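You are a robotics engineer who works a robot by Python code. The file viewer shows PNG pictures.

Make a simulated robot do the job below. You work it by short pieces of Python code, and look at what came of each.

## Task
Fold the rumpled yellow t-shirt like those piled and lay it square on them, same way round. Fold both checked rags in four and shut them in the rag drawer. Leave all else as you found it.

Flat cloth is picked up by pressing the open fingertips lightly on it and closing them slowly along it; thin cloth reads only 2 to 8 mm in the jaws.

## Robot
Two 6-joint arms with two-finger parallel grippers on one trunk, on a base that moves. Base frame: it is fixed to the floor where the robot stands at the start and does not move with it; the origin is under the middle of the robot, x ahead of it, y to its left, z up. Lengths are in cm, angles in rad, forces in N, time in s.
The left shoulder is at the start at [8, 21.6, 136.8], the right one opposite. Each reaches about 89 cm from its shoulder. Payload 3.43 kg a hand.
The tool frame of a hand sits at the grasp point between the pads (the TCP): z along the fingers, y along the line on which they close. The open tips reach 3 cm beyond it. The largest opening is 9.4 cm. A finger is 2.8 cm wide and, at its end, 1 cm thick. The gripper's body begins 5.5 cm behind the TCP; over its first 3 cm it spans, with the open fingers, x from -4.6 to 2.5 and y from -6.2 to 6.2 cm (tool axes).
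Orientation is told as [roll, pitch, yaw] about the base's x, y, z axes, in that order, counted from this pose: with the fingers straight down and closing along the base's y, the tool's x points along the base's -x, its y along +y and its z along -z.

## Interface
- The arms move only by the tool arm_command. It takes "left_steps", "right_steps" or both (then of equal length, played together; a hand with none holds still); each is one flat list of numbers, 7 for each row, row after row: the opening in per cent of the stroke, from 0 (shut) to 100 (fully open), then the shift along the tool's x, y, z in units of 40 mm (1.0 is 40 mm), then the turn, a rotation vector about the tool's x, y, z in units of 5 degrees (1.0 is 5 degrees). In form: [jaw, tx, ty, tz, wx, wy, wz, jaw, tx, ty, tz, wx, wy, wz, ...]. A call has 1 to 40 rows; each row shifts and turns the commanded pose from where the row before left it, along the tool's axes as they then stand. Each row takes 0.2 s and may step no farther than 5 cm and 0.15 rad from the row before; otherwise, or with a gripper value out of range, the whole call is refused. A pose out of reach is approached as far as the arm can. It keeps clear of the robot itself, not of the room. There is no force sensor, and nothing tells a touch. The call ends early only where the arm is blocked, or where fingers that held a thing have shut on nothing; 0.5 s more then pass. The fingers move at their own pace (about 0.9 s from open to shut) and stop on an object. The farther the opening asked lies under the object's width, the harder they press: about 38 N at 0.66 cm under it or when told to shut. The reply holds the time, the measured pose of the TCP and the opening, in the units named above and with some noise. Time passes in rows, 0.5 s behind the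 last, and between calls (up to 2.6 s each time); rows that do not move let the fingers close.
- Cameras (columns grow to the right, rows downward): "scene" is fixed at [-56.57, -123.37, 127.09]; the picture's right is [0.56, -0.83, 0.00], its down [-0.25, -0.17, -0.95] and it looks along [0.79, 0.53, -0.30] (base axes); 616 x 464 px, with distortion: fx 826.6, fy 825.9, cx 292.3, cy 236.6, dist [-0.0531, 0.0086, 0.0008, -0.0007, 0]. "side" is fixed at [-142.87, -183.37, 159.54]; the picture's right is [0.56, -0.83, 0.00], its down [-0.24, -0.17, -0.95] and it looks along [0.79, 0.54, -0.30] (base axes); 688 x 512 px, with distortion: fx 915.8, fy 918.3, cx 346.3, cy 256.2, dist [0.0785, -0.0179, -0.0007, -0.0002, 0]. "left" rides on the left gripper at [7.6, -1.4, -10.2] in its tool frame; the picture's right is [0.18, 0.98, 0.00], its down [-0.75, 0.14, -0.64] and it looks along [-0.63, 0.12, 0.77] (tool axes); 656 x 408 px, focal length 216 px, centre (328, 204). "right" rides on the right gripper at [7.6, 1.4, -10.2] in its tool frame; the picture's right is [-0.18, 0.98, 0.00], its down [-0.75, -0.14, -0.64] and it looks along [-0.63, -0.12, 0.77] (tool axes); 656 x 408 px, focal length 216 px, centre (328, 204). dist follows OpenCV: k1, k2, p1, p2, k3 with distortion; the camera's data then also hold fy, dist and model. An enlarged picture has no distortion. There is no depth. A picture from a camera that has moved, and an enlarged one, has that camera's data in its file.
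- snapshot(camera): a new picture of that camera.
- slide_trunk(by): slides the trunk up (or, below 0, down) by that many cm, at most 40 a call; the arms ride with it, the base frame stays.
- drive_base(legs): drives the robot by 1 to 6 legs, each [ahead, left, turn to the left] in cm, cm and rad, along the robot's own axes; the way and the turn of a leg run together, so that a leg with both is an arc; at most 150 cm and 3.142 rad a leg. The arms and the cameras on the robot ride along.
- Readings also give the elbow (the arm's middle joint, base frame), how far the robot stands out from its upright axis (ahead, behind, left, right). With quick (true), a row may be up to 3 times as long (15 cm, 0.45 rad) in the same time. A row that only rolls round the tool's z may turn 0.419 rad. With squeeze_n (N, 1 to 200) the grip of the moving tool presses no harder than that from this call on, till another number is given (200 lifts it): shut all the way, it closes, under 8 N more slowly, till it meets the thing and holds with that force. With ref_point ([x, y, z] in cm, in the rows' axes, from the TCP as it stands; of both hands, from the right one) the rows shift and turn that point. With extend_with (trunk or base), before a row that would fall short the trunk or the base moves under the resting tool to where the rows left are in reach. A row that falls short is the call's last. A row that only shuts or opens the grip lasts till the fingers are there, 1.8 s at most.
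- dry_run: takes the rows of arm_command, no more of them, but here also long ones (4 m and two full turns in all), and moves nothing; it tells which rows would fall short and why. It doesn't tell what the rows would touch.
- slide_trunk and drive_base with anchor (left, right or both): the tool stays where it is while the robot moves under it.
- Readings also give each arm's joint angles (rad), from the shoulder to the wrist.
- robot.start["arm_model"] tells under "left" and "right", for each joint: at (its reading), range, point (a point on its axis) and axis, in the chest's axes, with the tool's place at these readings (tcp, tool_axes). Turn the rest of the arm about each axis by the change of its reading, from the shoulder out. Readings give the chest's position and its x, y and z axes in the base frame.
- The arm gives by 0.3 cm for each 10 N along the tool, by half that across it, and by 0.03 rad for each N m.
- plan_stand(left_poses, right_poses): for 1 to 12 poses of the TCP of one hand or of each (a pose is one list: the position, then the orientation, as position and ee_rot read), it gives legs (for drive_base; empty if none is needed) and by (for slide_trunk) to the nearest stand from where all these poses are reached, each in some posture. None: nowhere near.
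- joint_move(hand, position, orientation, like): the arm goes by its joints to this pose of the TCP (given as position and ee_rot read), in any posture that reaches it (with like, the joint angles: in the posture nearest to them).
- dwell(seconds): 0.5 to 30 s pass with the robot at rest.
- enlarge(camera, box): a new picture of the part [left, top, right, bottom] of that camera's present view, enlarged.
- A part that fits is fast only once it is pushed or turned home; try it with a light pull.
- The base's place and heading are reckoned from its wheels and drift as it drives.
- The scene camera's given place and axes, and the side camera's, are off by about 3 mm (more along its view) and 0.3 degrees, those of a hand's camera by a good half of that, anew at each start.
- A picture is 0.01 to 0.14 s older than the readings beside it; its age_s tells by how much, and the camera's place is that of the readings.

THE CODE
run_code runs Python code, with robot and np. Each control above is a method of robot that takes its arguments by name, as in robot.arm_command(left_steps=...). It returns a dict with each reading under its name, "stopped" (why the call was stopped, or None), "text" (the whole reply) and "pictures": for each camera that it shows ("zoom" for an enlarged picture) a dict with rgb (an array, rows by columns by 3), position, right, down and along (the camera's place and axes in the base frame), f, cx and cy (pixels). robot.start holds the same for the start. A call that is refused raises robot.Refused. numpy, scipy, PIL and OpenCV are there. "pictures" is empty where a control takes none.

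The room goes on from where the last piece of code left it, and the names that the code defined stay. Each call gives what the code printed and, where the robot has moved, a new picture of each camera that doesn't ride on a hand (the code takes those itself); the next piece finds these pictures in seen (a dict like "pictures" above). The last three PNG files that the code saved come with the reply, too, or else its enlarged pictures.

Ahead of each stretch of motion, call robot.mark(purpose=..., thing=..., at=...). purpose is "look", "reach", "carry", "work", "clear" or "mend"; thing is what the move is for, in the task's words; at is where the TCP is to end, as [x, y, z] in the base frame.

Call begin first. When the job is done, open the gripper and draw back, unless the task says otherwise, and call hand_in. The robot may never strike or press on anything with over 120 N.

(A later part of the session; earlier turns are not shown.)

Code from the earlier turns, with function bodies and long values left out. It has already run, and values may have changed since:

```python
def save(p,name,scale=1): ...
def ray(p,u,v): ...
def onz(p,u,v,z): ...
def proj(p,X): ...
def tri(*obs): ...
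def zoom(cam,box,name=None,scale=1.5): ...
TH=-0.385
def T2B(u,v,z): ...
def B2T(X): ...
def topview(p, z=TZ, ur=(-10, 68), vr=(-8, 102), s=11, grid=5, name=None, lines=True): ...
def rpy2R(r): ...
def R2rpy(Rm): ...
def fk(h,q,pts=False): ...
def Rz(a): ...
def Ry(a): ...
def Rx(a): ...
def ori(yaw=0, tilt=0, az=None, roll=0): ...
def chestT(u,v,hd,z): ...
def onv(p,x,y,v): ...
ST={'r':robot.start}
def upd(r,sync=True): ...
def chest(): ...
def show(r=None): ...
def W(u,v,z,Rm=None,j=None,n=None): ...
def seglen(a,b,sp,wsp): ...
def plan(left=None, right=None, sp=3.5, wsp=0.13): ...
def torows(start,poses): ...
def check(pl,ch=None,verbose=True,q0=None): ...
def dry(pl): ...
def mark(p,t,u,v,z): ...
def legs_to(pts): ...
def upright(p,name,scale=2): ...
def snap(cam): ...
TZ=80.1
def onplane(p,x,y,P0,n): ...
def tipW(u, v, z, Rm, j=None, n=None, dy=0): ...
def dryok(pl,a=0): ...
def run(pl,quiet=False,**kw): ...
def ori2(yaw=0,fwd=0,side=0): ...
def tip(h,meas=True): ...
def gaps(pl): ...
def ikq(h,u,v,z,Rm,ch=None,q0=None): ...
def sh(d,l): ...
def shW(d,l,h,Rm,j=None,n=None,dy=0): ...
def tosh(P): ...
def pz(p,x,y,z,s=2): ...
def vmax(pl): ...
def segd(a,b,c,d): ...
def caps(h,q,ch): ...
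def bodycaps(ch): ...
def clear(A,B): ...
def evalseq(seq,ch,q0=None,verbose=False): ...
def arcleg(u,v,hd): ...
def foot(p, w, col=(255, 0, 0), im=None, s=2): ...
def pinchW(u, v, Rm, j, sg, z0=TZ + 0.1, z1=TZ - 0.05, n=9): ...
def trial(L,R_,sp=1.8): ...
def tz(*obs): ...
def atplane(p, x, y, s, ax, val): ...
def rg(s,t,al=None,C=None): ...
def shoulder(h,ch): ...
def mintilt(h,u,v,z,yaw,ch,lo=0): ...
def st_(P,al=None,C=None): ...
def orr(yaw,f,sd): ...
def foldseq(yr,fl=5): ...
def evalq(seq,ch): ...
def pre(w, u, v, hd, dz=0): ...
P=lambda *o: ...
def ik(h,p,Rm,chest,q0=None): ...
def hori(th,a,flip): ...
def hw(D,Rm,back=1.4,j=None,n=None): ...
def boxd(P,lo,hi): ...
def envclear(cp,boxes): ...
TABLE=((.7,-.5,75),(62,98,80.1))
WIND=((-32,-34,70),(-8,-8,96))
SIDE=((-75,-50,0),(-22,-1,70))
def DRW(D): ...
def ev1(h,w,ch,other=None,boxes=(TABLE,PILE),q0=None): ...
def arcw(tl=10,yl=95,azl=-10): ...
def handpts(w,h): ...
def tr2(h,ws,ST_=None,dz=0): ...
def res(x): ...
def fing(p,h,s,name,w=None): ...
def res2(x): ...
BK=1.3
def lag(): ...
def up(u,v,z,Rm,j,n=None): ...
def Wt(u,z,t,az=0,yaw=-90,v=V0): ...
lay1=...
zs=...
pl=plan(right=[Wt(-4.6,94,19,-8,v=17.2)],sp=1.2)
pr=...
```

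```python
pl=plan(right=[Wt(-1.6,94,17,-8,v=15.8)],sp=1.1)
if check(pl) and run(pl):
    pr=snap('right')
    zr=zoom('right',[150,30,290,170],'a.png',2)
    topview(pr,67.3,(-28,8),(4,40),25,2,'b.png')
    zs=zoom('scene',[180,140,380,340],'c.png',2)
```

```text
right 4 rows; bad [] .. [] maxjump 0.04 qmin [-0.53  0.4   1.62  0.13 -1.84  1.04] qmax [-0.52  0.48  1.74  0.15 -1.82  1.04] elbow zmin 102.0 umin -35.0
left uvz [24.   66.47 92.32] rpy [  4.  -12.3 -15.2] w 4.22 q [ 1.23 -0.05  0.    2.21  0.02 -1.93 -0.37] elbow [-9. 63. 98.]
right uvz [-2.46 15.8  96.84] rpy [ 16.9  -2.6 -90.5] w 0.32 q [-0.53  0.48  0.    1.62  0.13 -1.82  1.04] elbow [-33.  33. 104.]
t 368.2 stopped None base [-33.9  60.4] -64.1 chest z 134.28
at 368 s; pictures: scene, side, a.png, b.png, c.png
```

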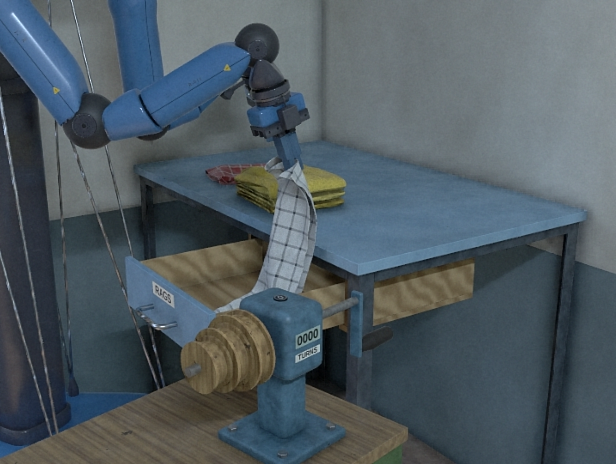

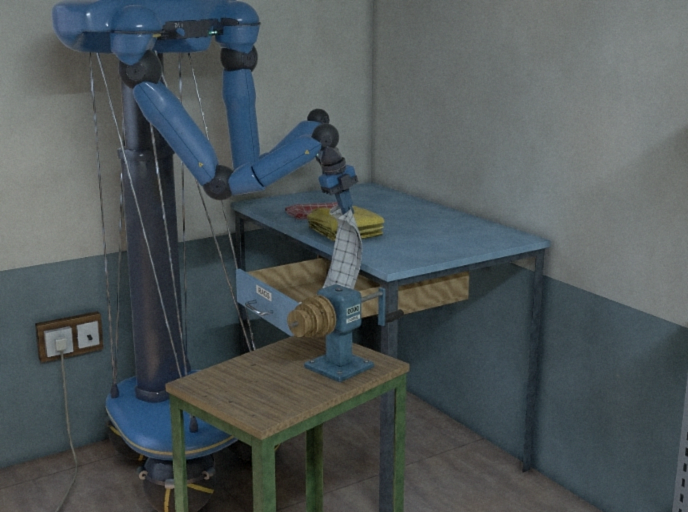

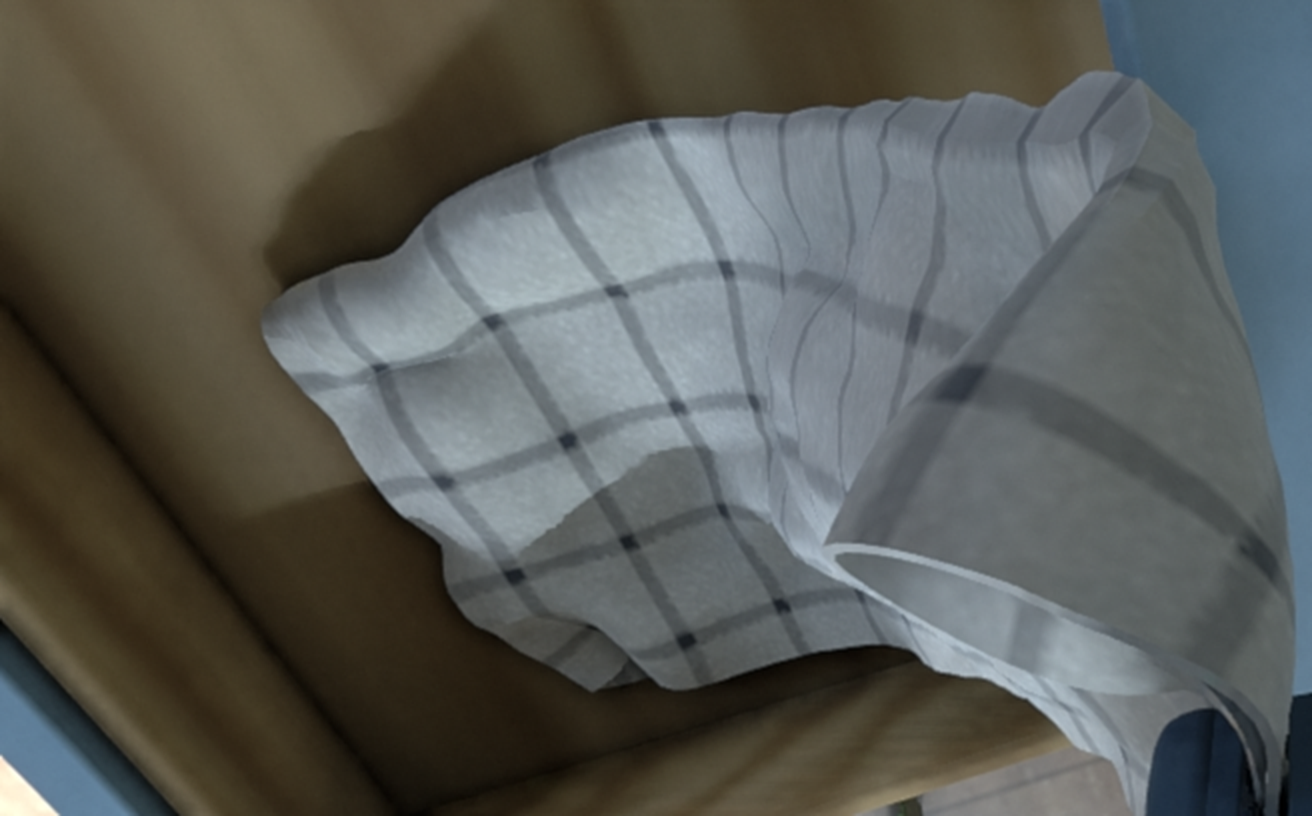

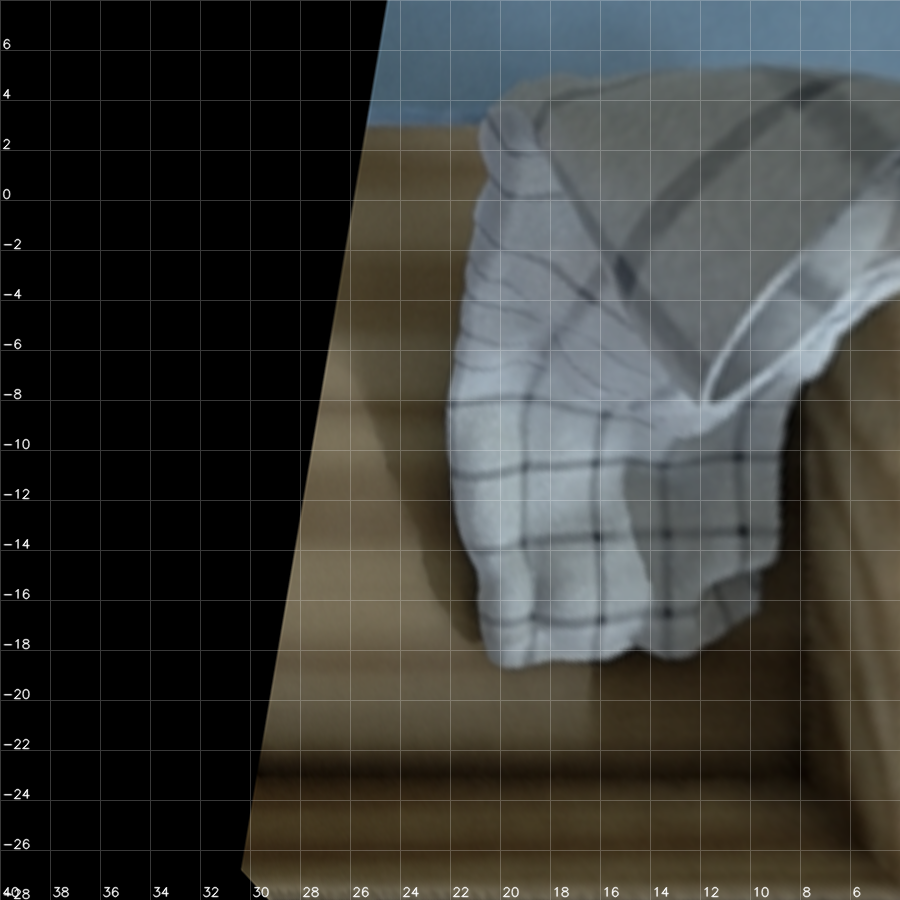

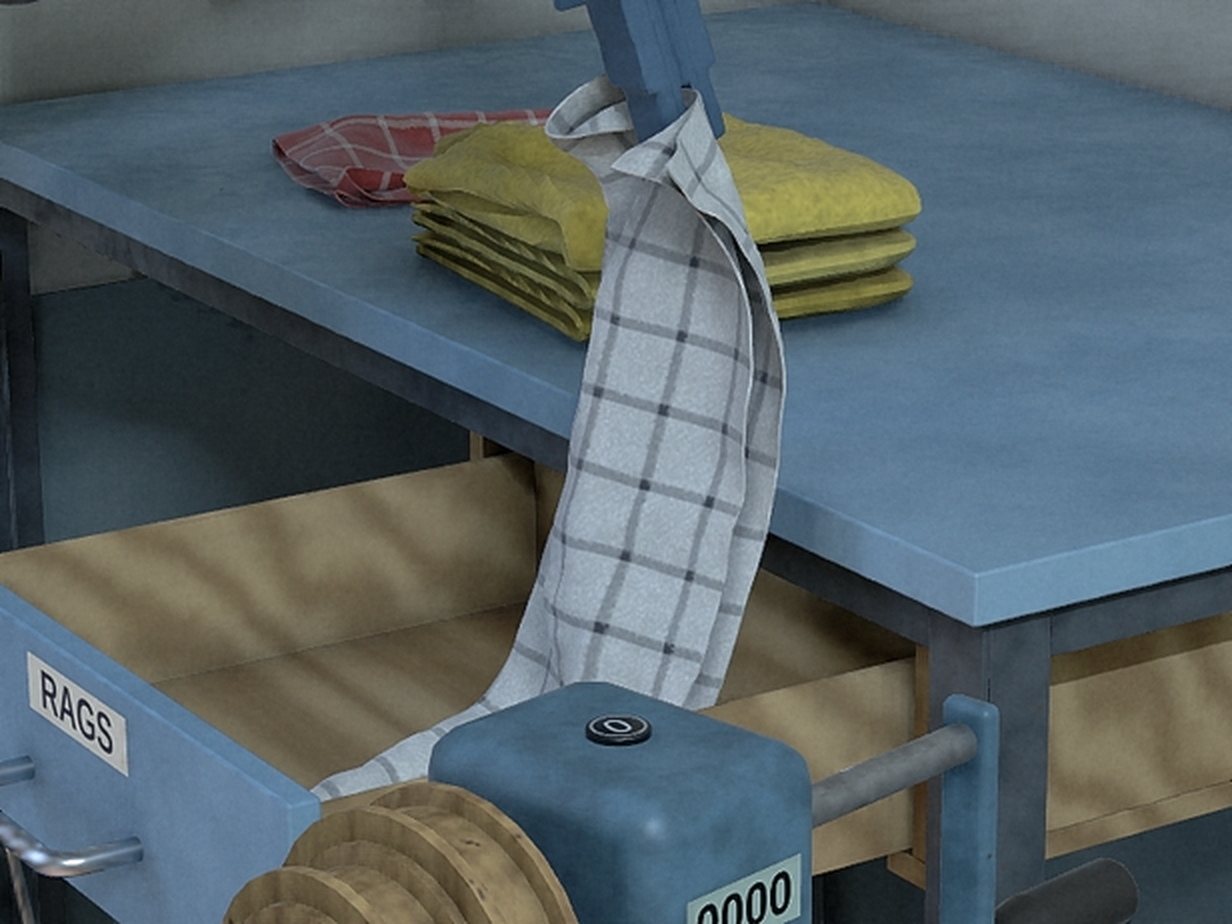

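```python
V0=15.5
lay2=[Wt(-1.5,88.5,14,-6,v=15.7),Wt(-2,85.3,12,-4,v=15.6),Wt(-4.3,82.3,10,0,v=V0),Wt(-8,79.2,8,0,v=V0),Wt(-11.5,76,5,0,v=V0),Wt(-13.8,73.3,3,0,v=V0)]
mark('work','white checked rag',-15.6,15.5,71.6)
pl=plan(right=lay2,sp=1.6)
if check(pl) and run(pl):
    pr=snap('right');save(pr,'a.png',2)
    topview(pr,68,(-26,8),(4,32),30,2,'b.png')
    zs=zoom('scene',[190,240,330,340],'c.png',2)
```

```text
right 19 rows; bad [] .. [] maxjump 0.04 qmin [-0.54  0.26  1.32  0.03 -1.8   0.88] qmax [-0.43  0.47  1.59  0.13 -1.54  1.03] elbow zmin 100.0 umin -40.0
left uvz [24.   66.49 92.33] rpy [  4.  -12.3 -15.2] w 4.22 q [ 1.23 -0.05  0.    2.21  0.02 -1.93 -0.37] elbow [-9. 63. 98.]
right uvz [-13.94  15.46  76.17] rpy [  3.1   0.1 -90.1] w 0.32 q [-0.43  0.26  0.    1.32  0.04 -1.53  0.88] elbow [-40.  36. 100.]
t 372.9 stopped None base [-33.9  60.4] -64.1 chest z 134.28
at 373 s; pictures: scene, side, a.png, b.png, c.png
```

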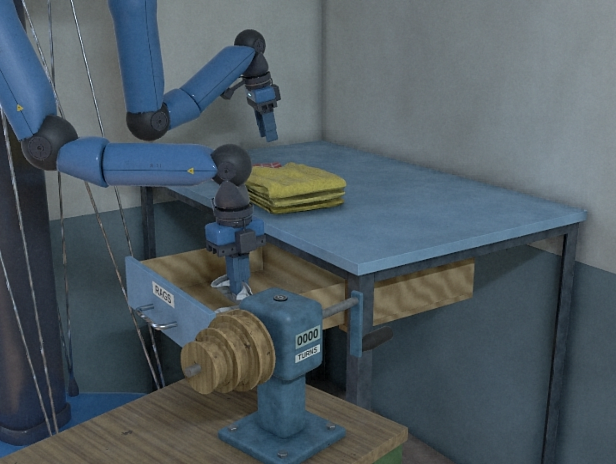

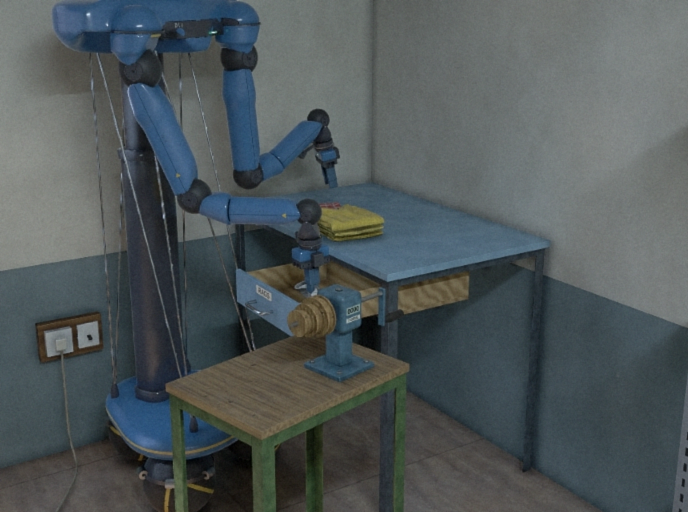

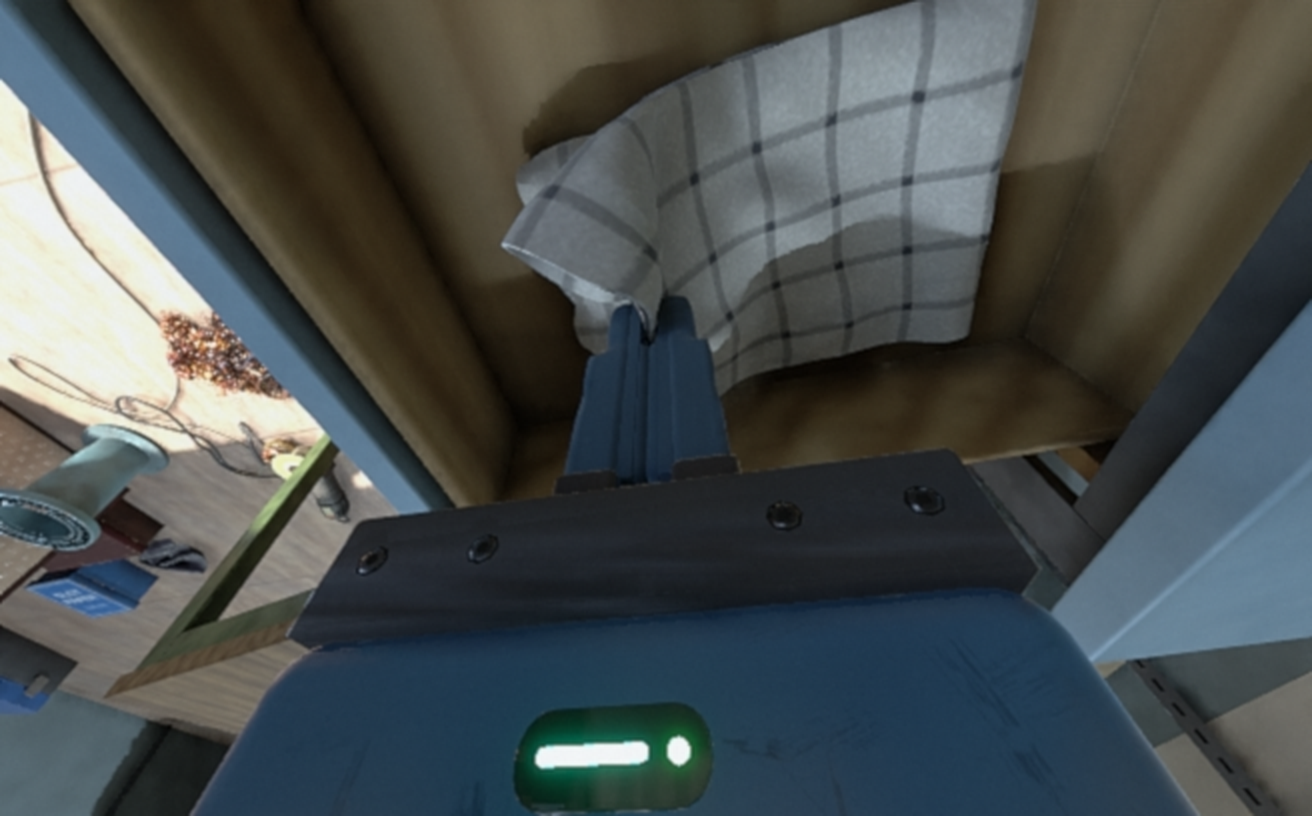

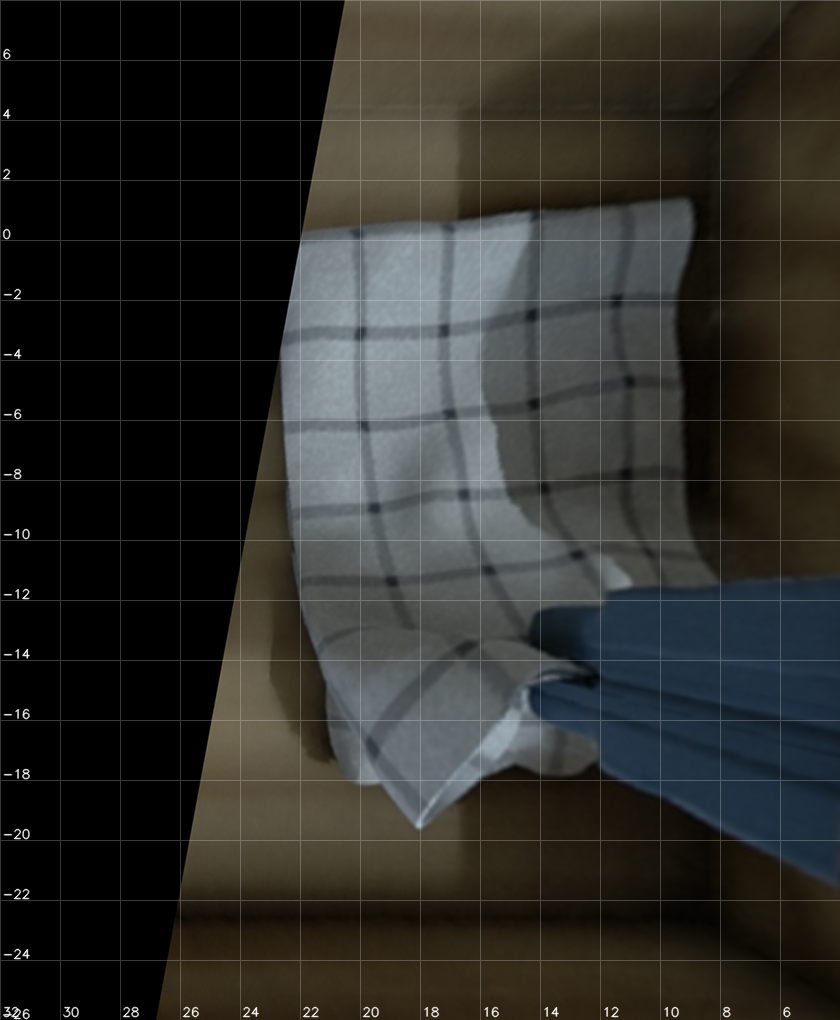

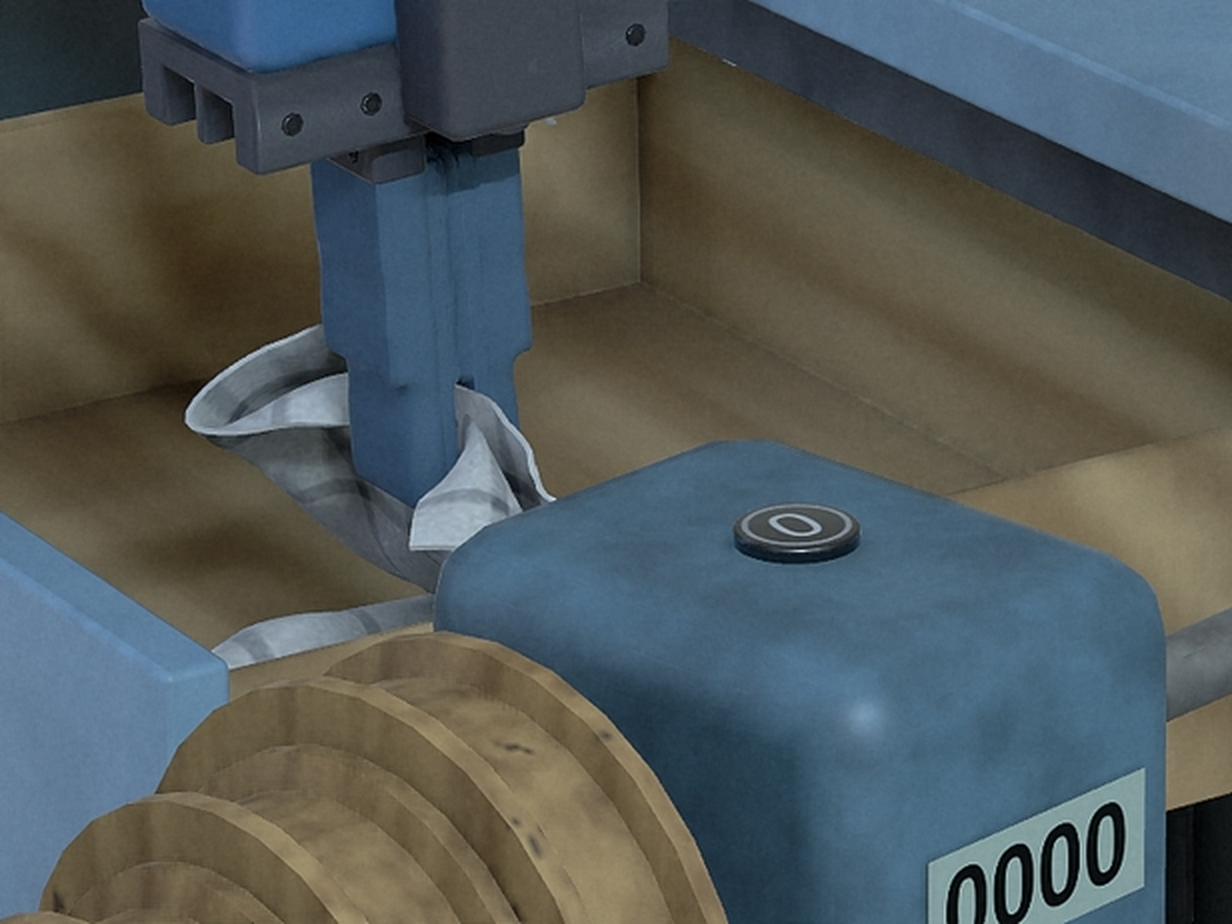

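```python
pl=plan(right=[Wt(-15.2,71,5,0,v=15.6),Wt(-15.4,68.9,8,0,v=15.7)],sp=1.1)
if check(pl) and run(pl):
    pr=snap('right');save(pr,'a.png',2)
    topview(pr,68,(-26,8),(4,32),30,2,'b.png')
    zs=zoom('scene',[190,240,330,340],'c.png',2)
```

```text
right 5 rows; bad [] .. [] maxjump 0.05 qmin [-0.42  0.19  1.26  0.04 -1.51  0.81] qmax [-0.38  0.24  1.32  0.1  -1.35  0.87] elbow zmin 99.0 umin -42.0
left uvz [24.01 66.48 92.32] rpy [  4.  -12.3 -15.2] w 4.22 q [ 1.23 -0.05  0.    2.21  0.02 -1.93 -0.37] elbow [-9. 63. 98.]
right uvz [-15.82  15.55  71.76] rpy [  7.9  -0.1 -90. ] w 0.32 q [-0.38  0.2   0.    1.26  0.09 -1.35  0.81] elbow [-42.  37. 100.]
t 374.4 stopped None base [-33.9  60.4] -64.1 chest z 134.28
at 374 s; pictures: scene, side, a.png, b.png, c.png
```

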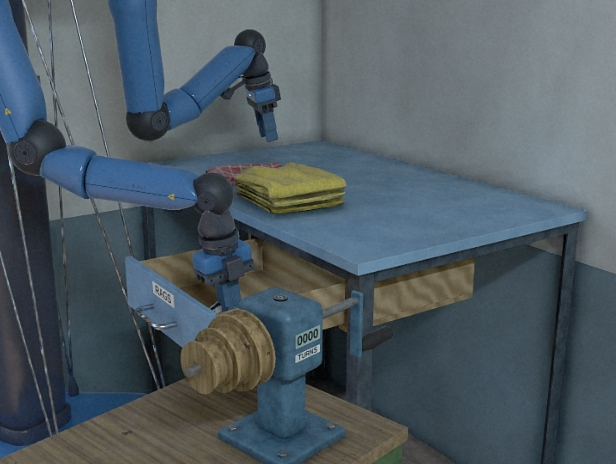

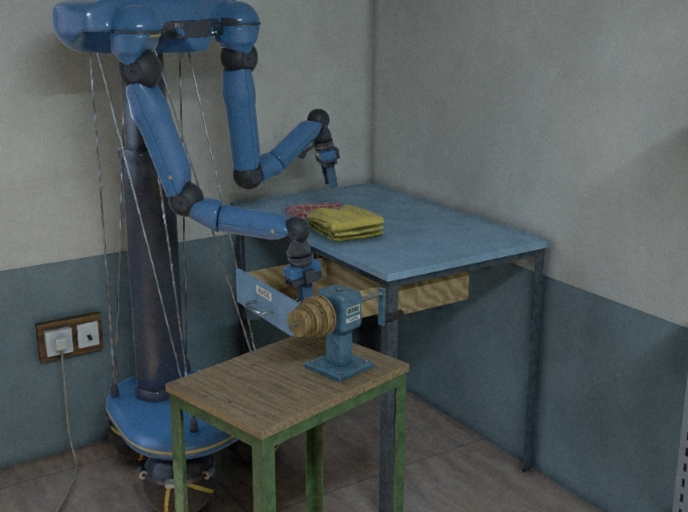

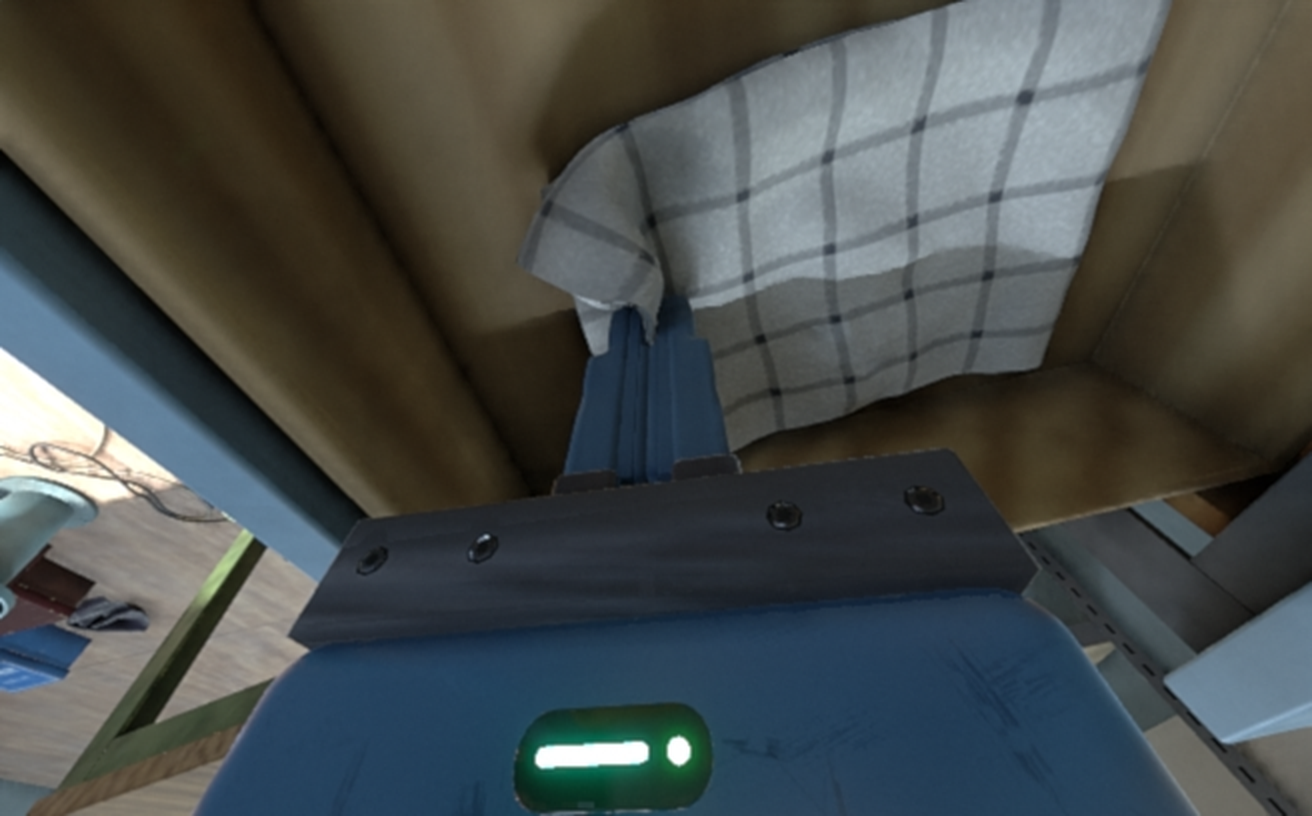

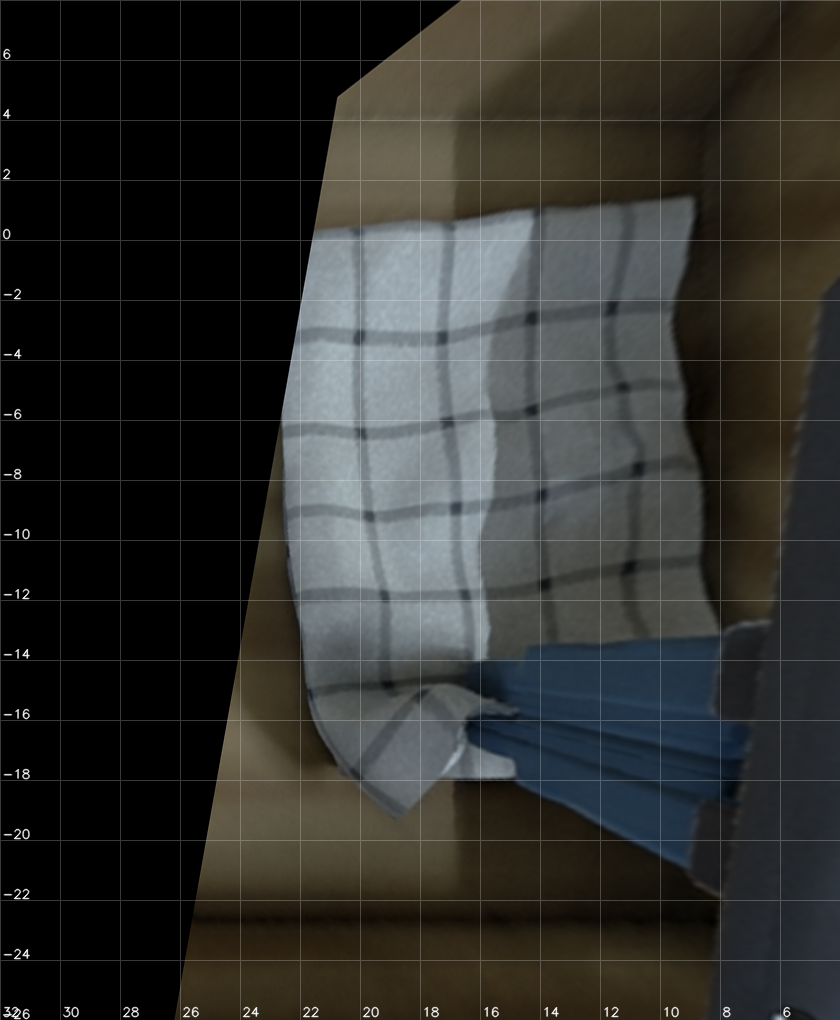

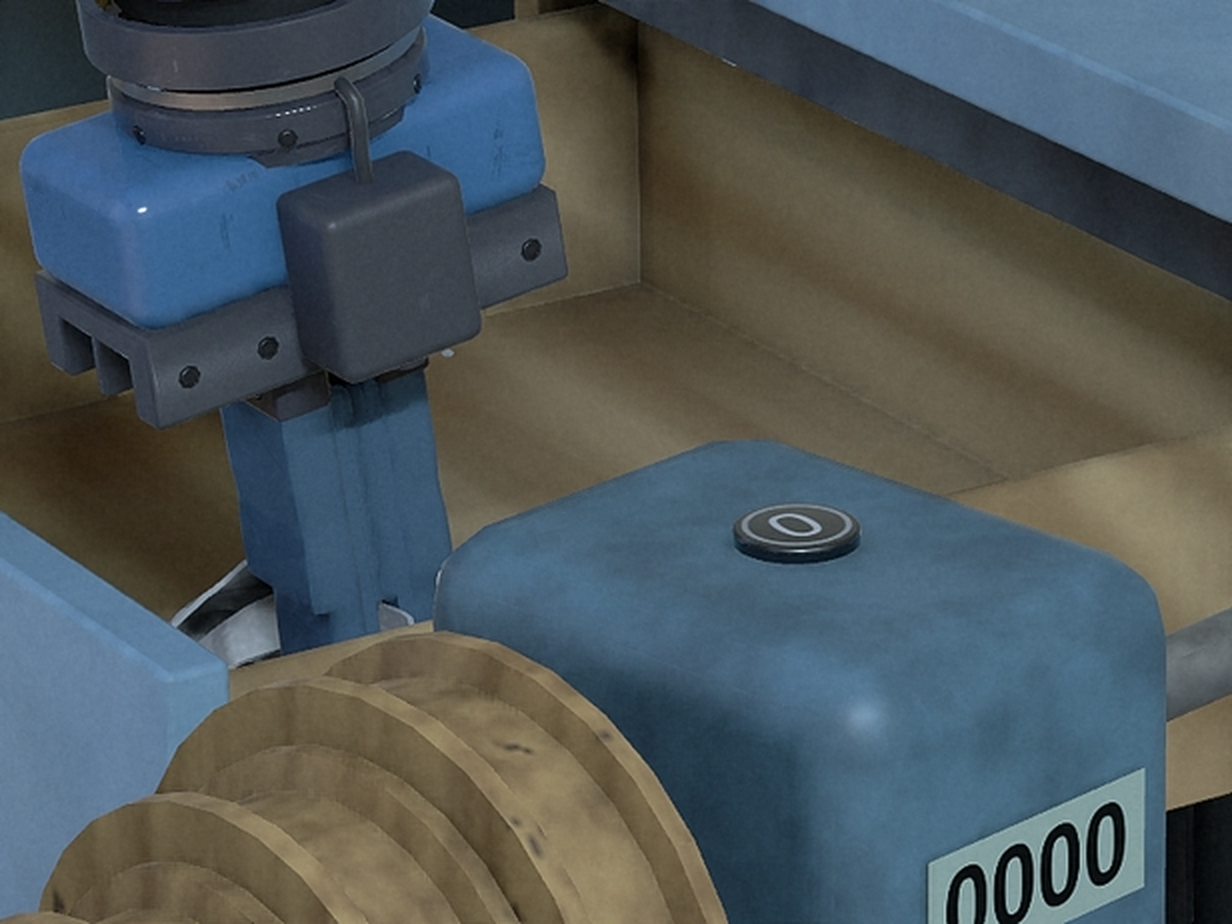

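```python
R0=ori(-90,0,0)
mark('clear','white checked rag',-20,17,84)
Rl=[up(-15.25,15.7,69.0,ori(-90,2,0),32,n=3),dict(p=None,R=None,j=None,n=1),up(-16.9,15.7,68.8,R0,30,n=3),up(-17.1,15.7,72,R0,30,n=2),tipW(-19,17,81,ori(-90,12,0),j=30)]
pl=plan(right=Rl,sp=3)
if check(pl) and run(pl):
    pr=snap('right');save(pr,'a.png',2)
    topview(pr,68,(-26,8),(4,32),30,2,'b.png')
    zr=zoom('right',[230,30,480,190],'c.png',2)
```

```text
right 13 rows; bad [] .. [] maxjump 0.12 qmin [-0.39  0.05  1.24  0.   -1.72  0.8 ] qmax [-0.31  0.22  1.81  0.15 -1.38  0.85] elbow zmin 98.0 umin -46.0
left uvz [24.   66.48 92.33] rpy [  4.  -12.3 -15.2] w 4.22 q [ 1.23 -0.05  0.    2.21  0.02 -1.93 -0.37] elbow [-9. 63. 98.]
right uvz [-19.62  16.91  83.82] rpy [ 11.9   0.  -90. ] w 2.74 q [-0.31  0.05  0.    1.81  0.15 -1.72  0.8 ] elbow [-46.  40.  98.]
t 377.6 stopped None base [-33.9  60.4] -64.1 chest z 134.28
at 378 s; pictures: scene, side, a.png, b.png, c.png
```

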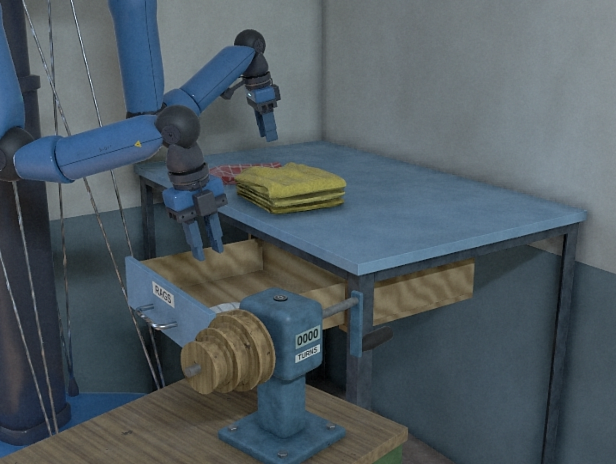

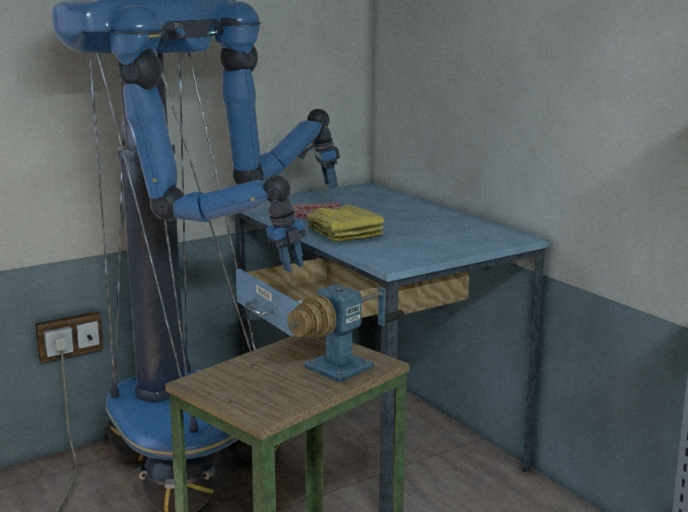

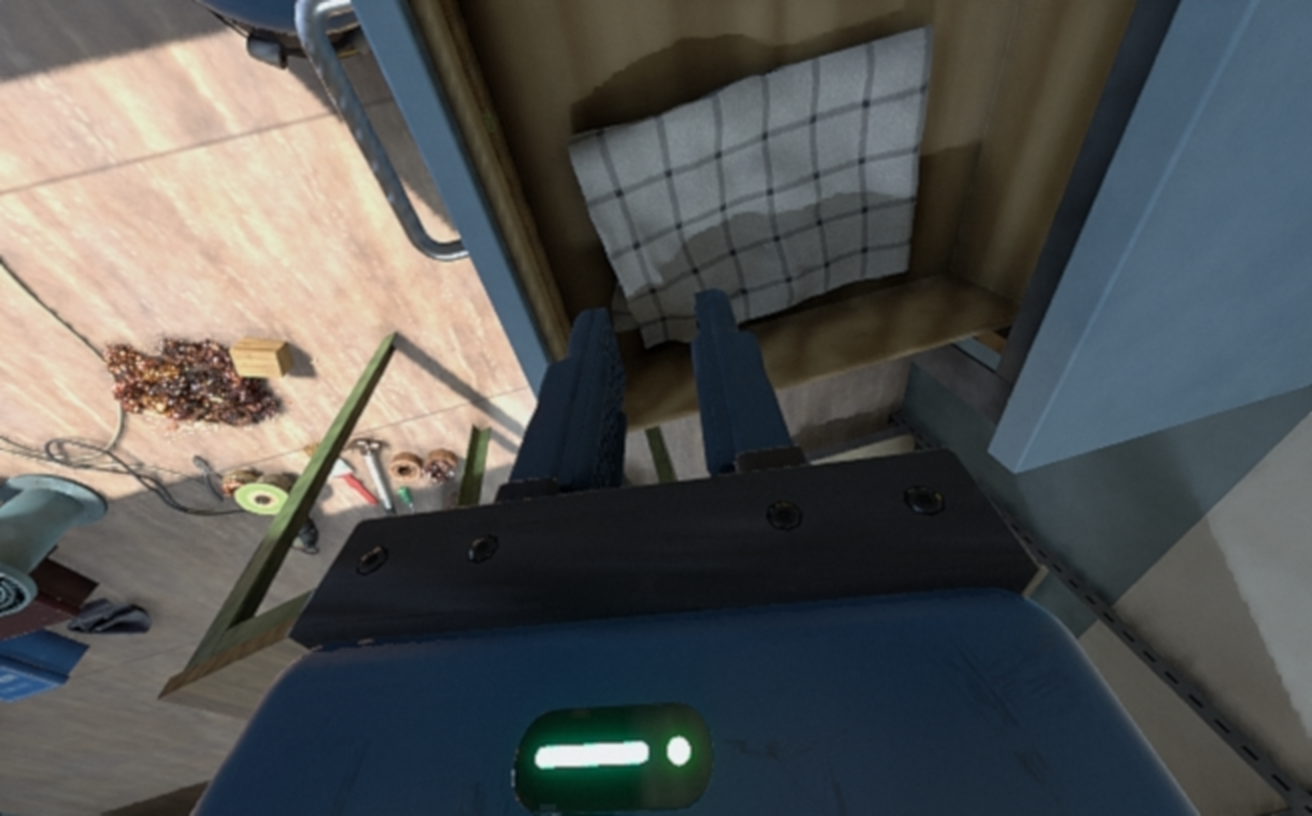

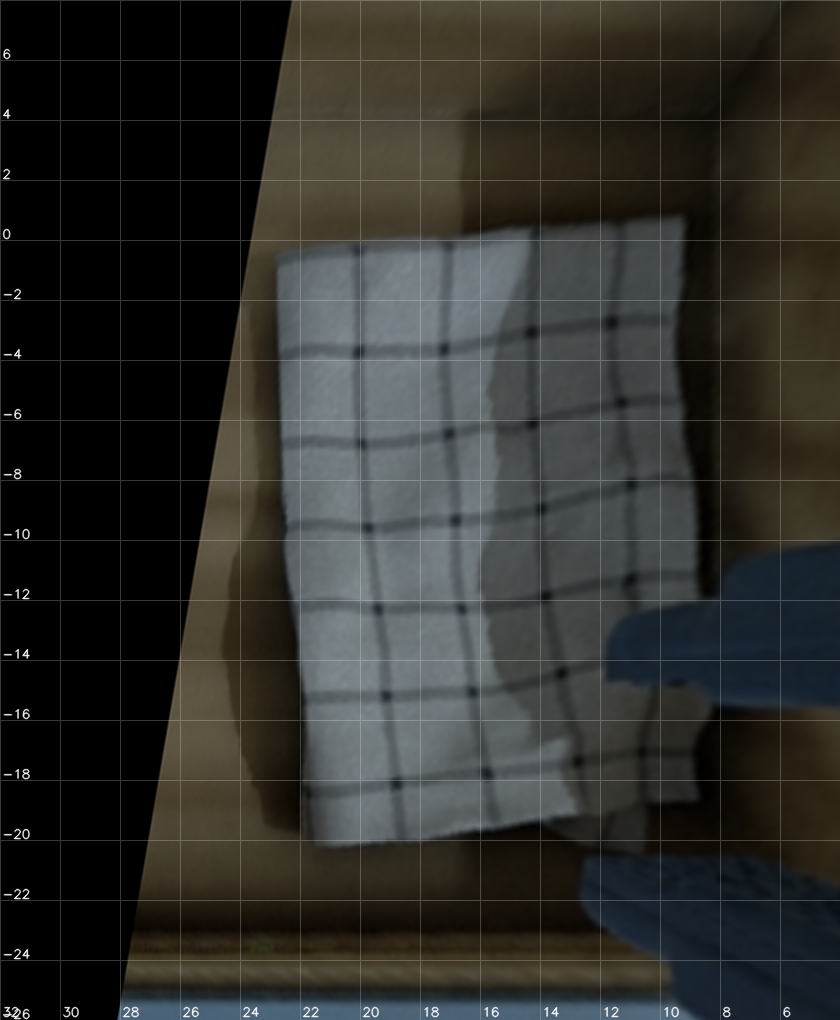

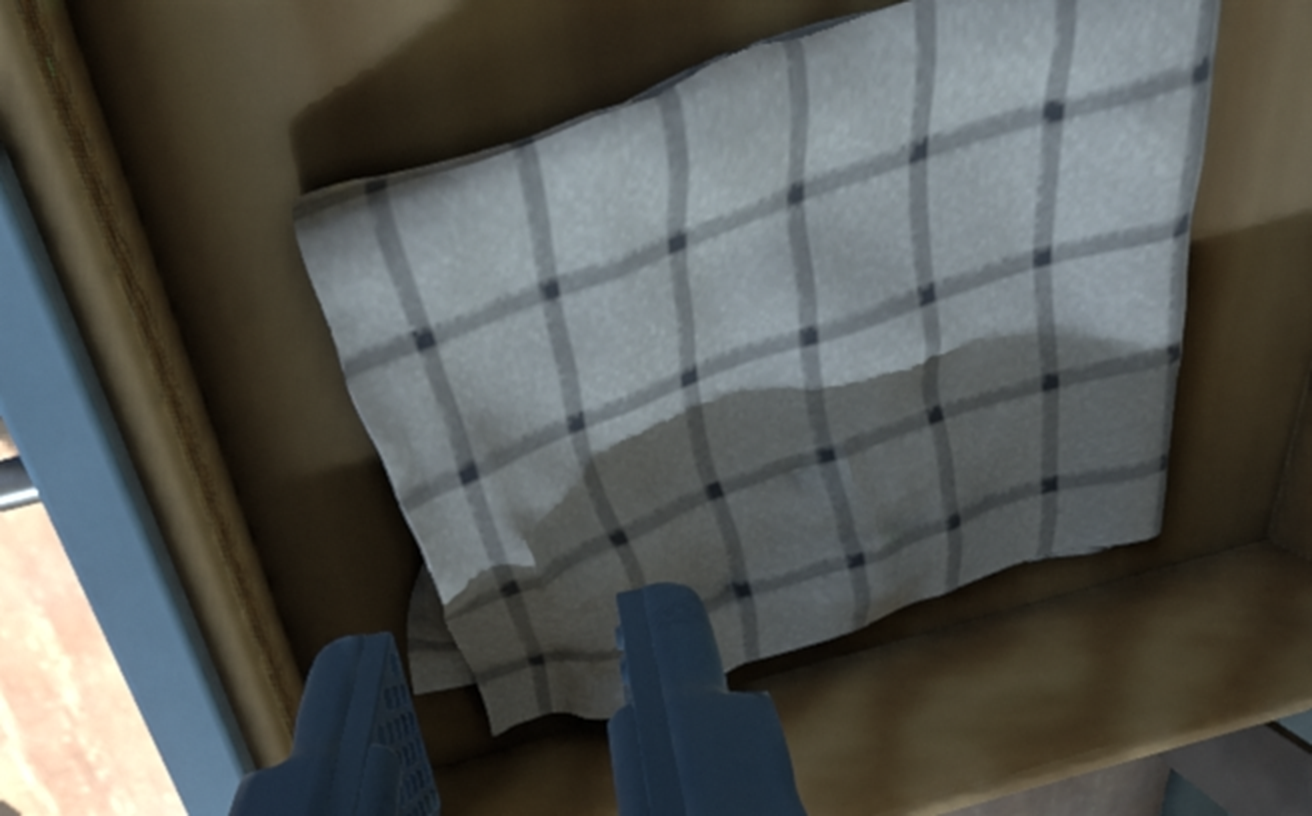

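```python
b=B2T(np.r_[ST['r']['robot x, y, heading'][:2],0]);hd=np.degrees(ST['r']['robot x, y, heading'][2]-TH)
for cz in(143,146,149):
    ch=chestT(b[0],b[1],hd,cz);print(cz,shoulder('left',ch).round(0))
    for u,v,z in[(21,74.5,80.1),(24,70,93),(27,60,101),(24,45,102),(12,32,102),(-4,30,100),(-11,42,90),(-11,43,84),(-11,33,76),(-11,26,68.5)]:
        print('  ',u,v,z,mintilt('left',u,v,z,-5,ch))
    for D,th in((0,42),(0,48),(26,42)): print('  R',D,th,ev1('right',hw(D,hori(th,0,1),back=BK),ch,boxes=(TABLE,WIND,SIDE),q0=np.array([0,.3,0,1.0,0.8,-.6,.4])))
```

```text
143 [-11.  63. 136.]
   21 74.5 80.1 (0, 20, [1.47, -0.04, 1.63, -0.0, -1.59, -0.44], np.float64(7.0))
   24 70 93 (4, 12, [1.32, -0.0, 2.0, -0.0, -1.92, -0.29], np.float64(8.0))
   27 60 101 (20, -4, [1.05, -0.03, 2.25, -0.0, -1.88, -0.02], np.float64(6.7))
   24 45 102 (20, -27, [0.65, 0.02, 2.24, -0.0, -1.91, 0.38], np.float64(6.7))
   12 32 102 (20, -53, [0.19, -0.01, 2.27, 0.0, -1.91, 0.84], np.float64(4.8))
   -4 30 100 (16, -78, [-0.24, -0.12, 2.33, 0.0, -1.93, 1.27], np.float64(3.0))
   -11 42 90 (0, -90, [-0.45, -0.4, 2.26, 0.0, -1.85, 1.48], np.float64(2.5))
   -11 43 84 (0, -90, [-0.45, -0.44, 2.09, 0.0, -1.65, 1.48], np.float64(2.1))
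   -11 33 76 (0, -90, [-0.45, -0.14, 1.6, 0.0, -1.46, 1.48], np.float64(0.5))
   -11 26 68.5 (0, -90, [-0.45, 0.14, 1.03, 0.0, -1.17, 1.48], np.float64(1.2))
  R 0 42 1.7 [-0.54, 0.46, 0.22, 1.72, -0.41, -0.58] body 6.3 env 10.2
  R 0 48 1.1 [-0.56, 0.48, 0.22, 1.43, -0.36, -0.29] body 6.8 env 8.9
  R 26 42 0.0 [0.22, -0.13, 1.01, 1.06, -0.98, -0.44] body 4.2 env 21.2
146 [-11.  63. 140.]
   21 74.5 80.1 (0, 20, [1.47, -0.03, 1.52, -0.0, -1.5, -0.44], np.float64(7.5))
   24 70 93 (0, 12, [1.32, 0.02, 1.87, -0.0, -1.9, -0.29], np.float64(8.9))
   27 60 101 (12, -4, [1.05, 0.02, 2.12, -0.0, -1.93, -0.02], np.float64(8.3))
   24 45 102 (16, -27, [0.65, 0.02, 2.15, -0.0, -1.89, 0.38], np.float64(6.9))
   12 32 102 (16, -53, [0.19, -0.0, 2.17, 0.0, -1.89, 0.84], np.float64(4.9))
   -4 30 100 (12, -78, [-0.24, -0.11, 2.23, 0.0, -1.91, 1.27], np.float64(3.0))
   -11 42 90 (0, -90, [-0.45, -0.41, 2.17, 0.0, -1.75, 1.48], np.float64(2.5))
   -11 43 84 (0, -90, [-0.45, -0.44, 1.99, 0.0, -1.56, 1.48], np.float64(2.0))
   -11 33 76 (0, -90, [-0.45, -0.12, 1.48, 0.0, -1.37, 1.48], np.float64(0.5))
   -11 26 68.5 (0, -90, [-0.45, 0.21, 0.82, 0.0, -1.04, 1.48], np.float64(1.9))
  R 0 42 4.1 [-0.55, 0.44, 0.22, 1.76, -0.39, -0.62] body 5.8 env 11.2
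  R 0 48 3.5 [-0.57, 0.46, 0.22, 1.47, -0.33, -0.33] body 6.2 env 10.1
  R 26 42 0.0 [0.22, -0.02, 0.75, 1.16, -0.91, -0.61] body 4.7 env 21.2
149 [-11.  63. 142.]
   21 74.5 80.1 (0, 20, [1.47, -0.01, 1.4, -0.0, -1.4, -0.44], np.float64(8.3))
   24 70 93 (0, 12, [1.32, 0.01, 1.79, -0.0, -1.8, -0.29], np.float64(8.5))
   27 60 101 (8, -4, [1.05, 0.03, 2.01, -0.0, -1.91, -0.02], np.float64(8.7))
   24 45 102 (8, -27, [0.65, 0.07, 2.0, -0.0, -1.94, 0.38], np.float64(8.2))
   12 32 102 (8, -53, [0.19, 0.05, 2.03, -0.0, -1.94, 0.84], np.float64(5.4))
   -4 30 100 (8, -78, [-0.24, -0.1, 2.13, 0.0, -1.89, 1.27], np.float64(3.0))
   -11 42 90 (0, -90, [-0.45, -0.42, 2.08, 0.0, -1.66, 1.48], np.float64(2.4))
   -11 43 84 (0, -90, [-0.45, -0.42, 1.89, 0.0, -1.47, 1.48], np.float64(1.9))
   -11 33 76 (0, -90, [-0.45, -0.09, 1.35, 0.0, -1.26, 1.48], np.float64(0.5))
   -11 26 68.5 (0, -90, [-0.45, 0.35, 0.48, 0.0, -0.83, 1.48], np.float64(4.7))
  R 0 42 6.6 [-0.56, 0.42, 0.22, 1.79, -0.37, -0.65] body 5.3 env 12.4
  R 0 48 6.0 [-0.57, 0.44, 0.22, 1.51, -0.31, -0.37] body 5.7 env 11.5
  R 26 42 0.4 [0.22, 0.21, 0.22, 1.41, -0.82, -0.99] body 6.3 env 21.5
at 378 s; pictures: none, as the robot has not moved
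```

```python
mark('reach','red checked rag',21,74,83)
Lh_=[tipW(21.8,73.2,85.2,ori(-13,5,0),j=55)]
Rw2=[tipW(-31,22,79.5,ori(-90,40,0),j=28)]
pl=plan(left=Lh_,right=Rw2,sp=2.6)
if check(pl) and run(pl):
    pl_=snap('left');save(pl_,'a.png',2)
    topview(pl_,TZ+.8,(8,36),(56,84),32,2,'b.png')
    zs=zoom('scene',[195,140,295,200],'c.png',1.8)
```

```text
left 6 rows; bad [] .. [] maxjump 0.04 qmin [ 1.27 -0.06  2.07  0.02 -1.94 -0.55] qmax [ 1.45 -0.04  2.19  0.03 -1.93 -0.4 ] elbow zmin 98.0 umin -9.0
right 6 rows; bad [] .. [] maxjump 0.15 qmin [-0.24 -0.37  1.89  0.22 -1.66  0.16] qmax [ 0.3  -0.04  2.02  0.69 -1.5   0.74] elbow zmin 98.0 umin -52.0
left uvz [21.58 73.16 88.21] rpy [  0.9  -5.  -13.2] w 5.02 q [ 1.45 -0.04  0.    2.07  0.04 -1.95 -0.55] elbow [-9. 63. 98.]
right uvz [-32.86  21.89  81.75] rpy [ 40.   -0.2 -89.8] w 2.74 q [ 0.3  -0.37  0.    2.    0.69 -1.52  0.15] elbow [-51.  53.  99.]
t 379.3 stopped None base [-33.9  60.4] -64.1 chest z 134.28
at 379 s; pictures: scene, side, a.png, b.png, c.png
```

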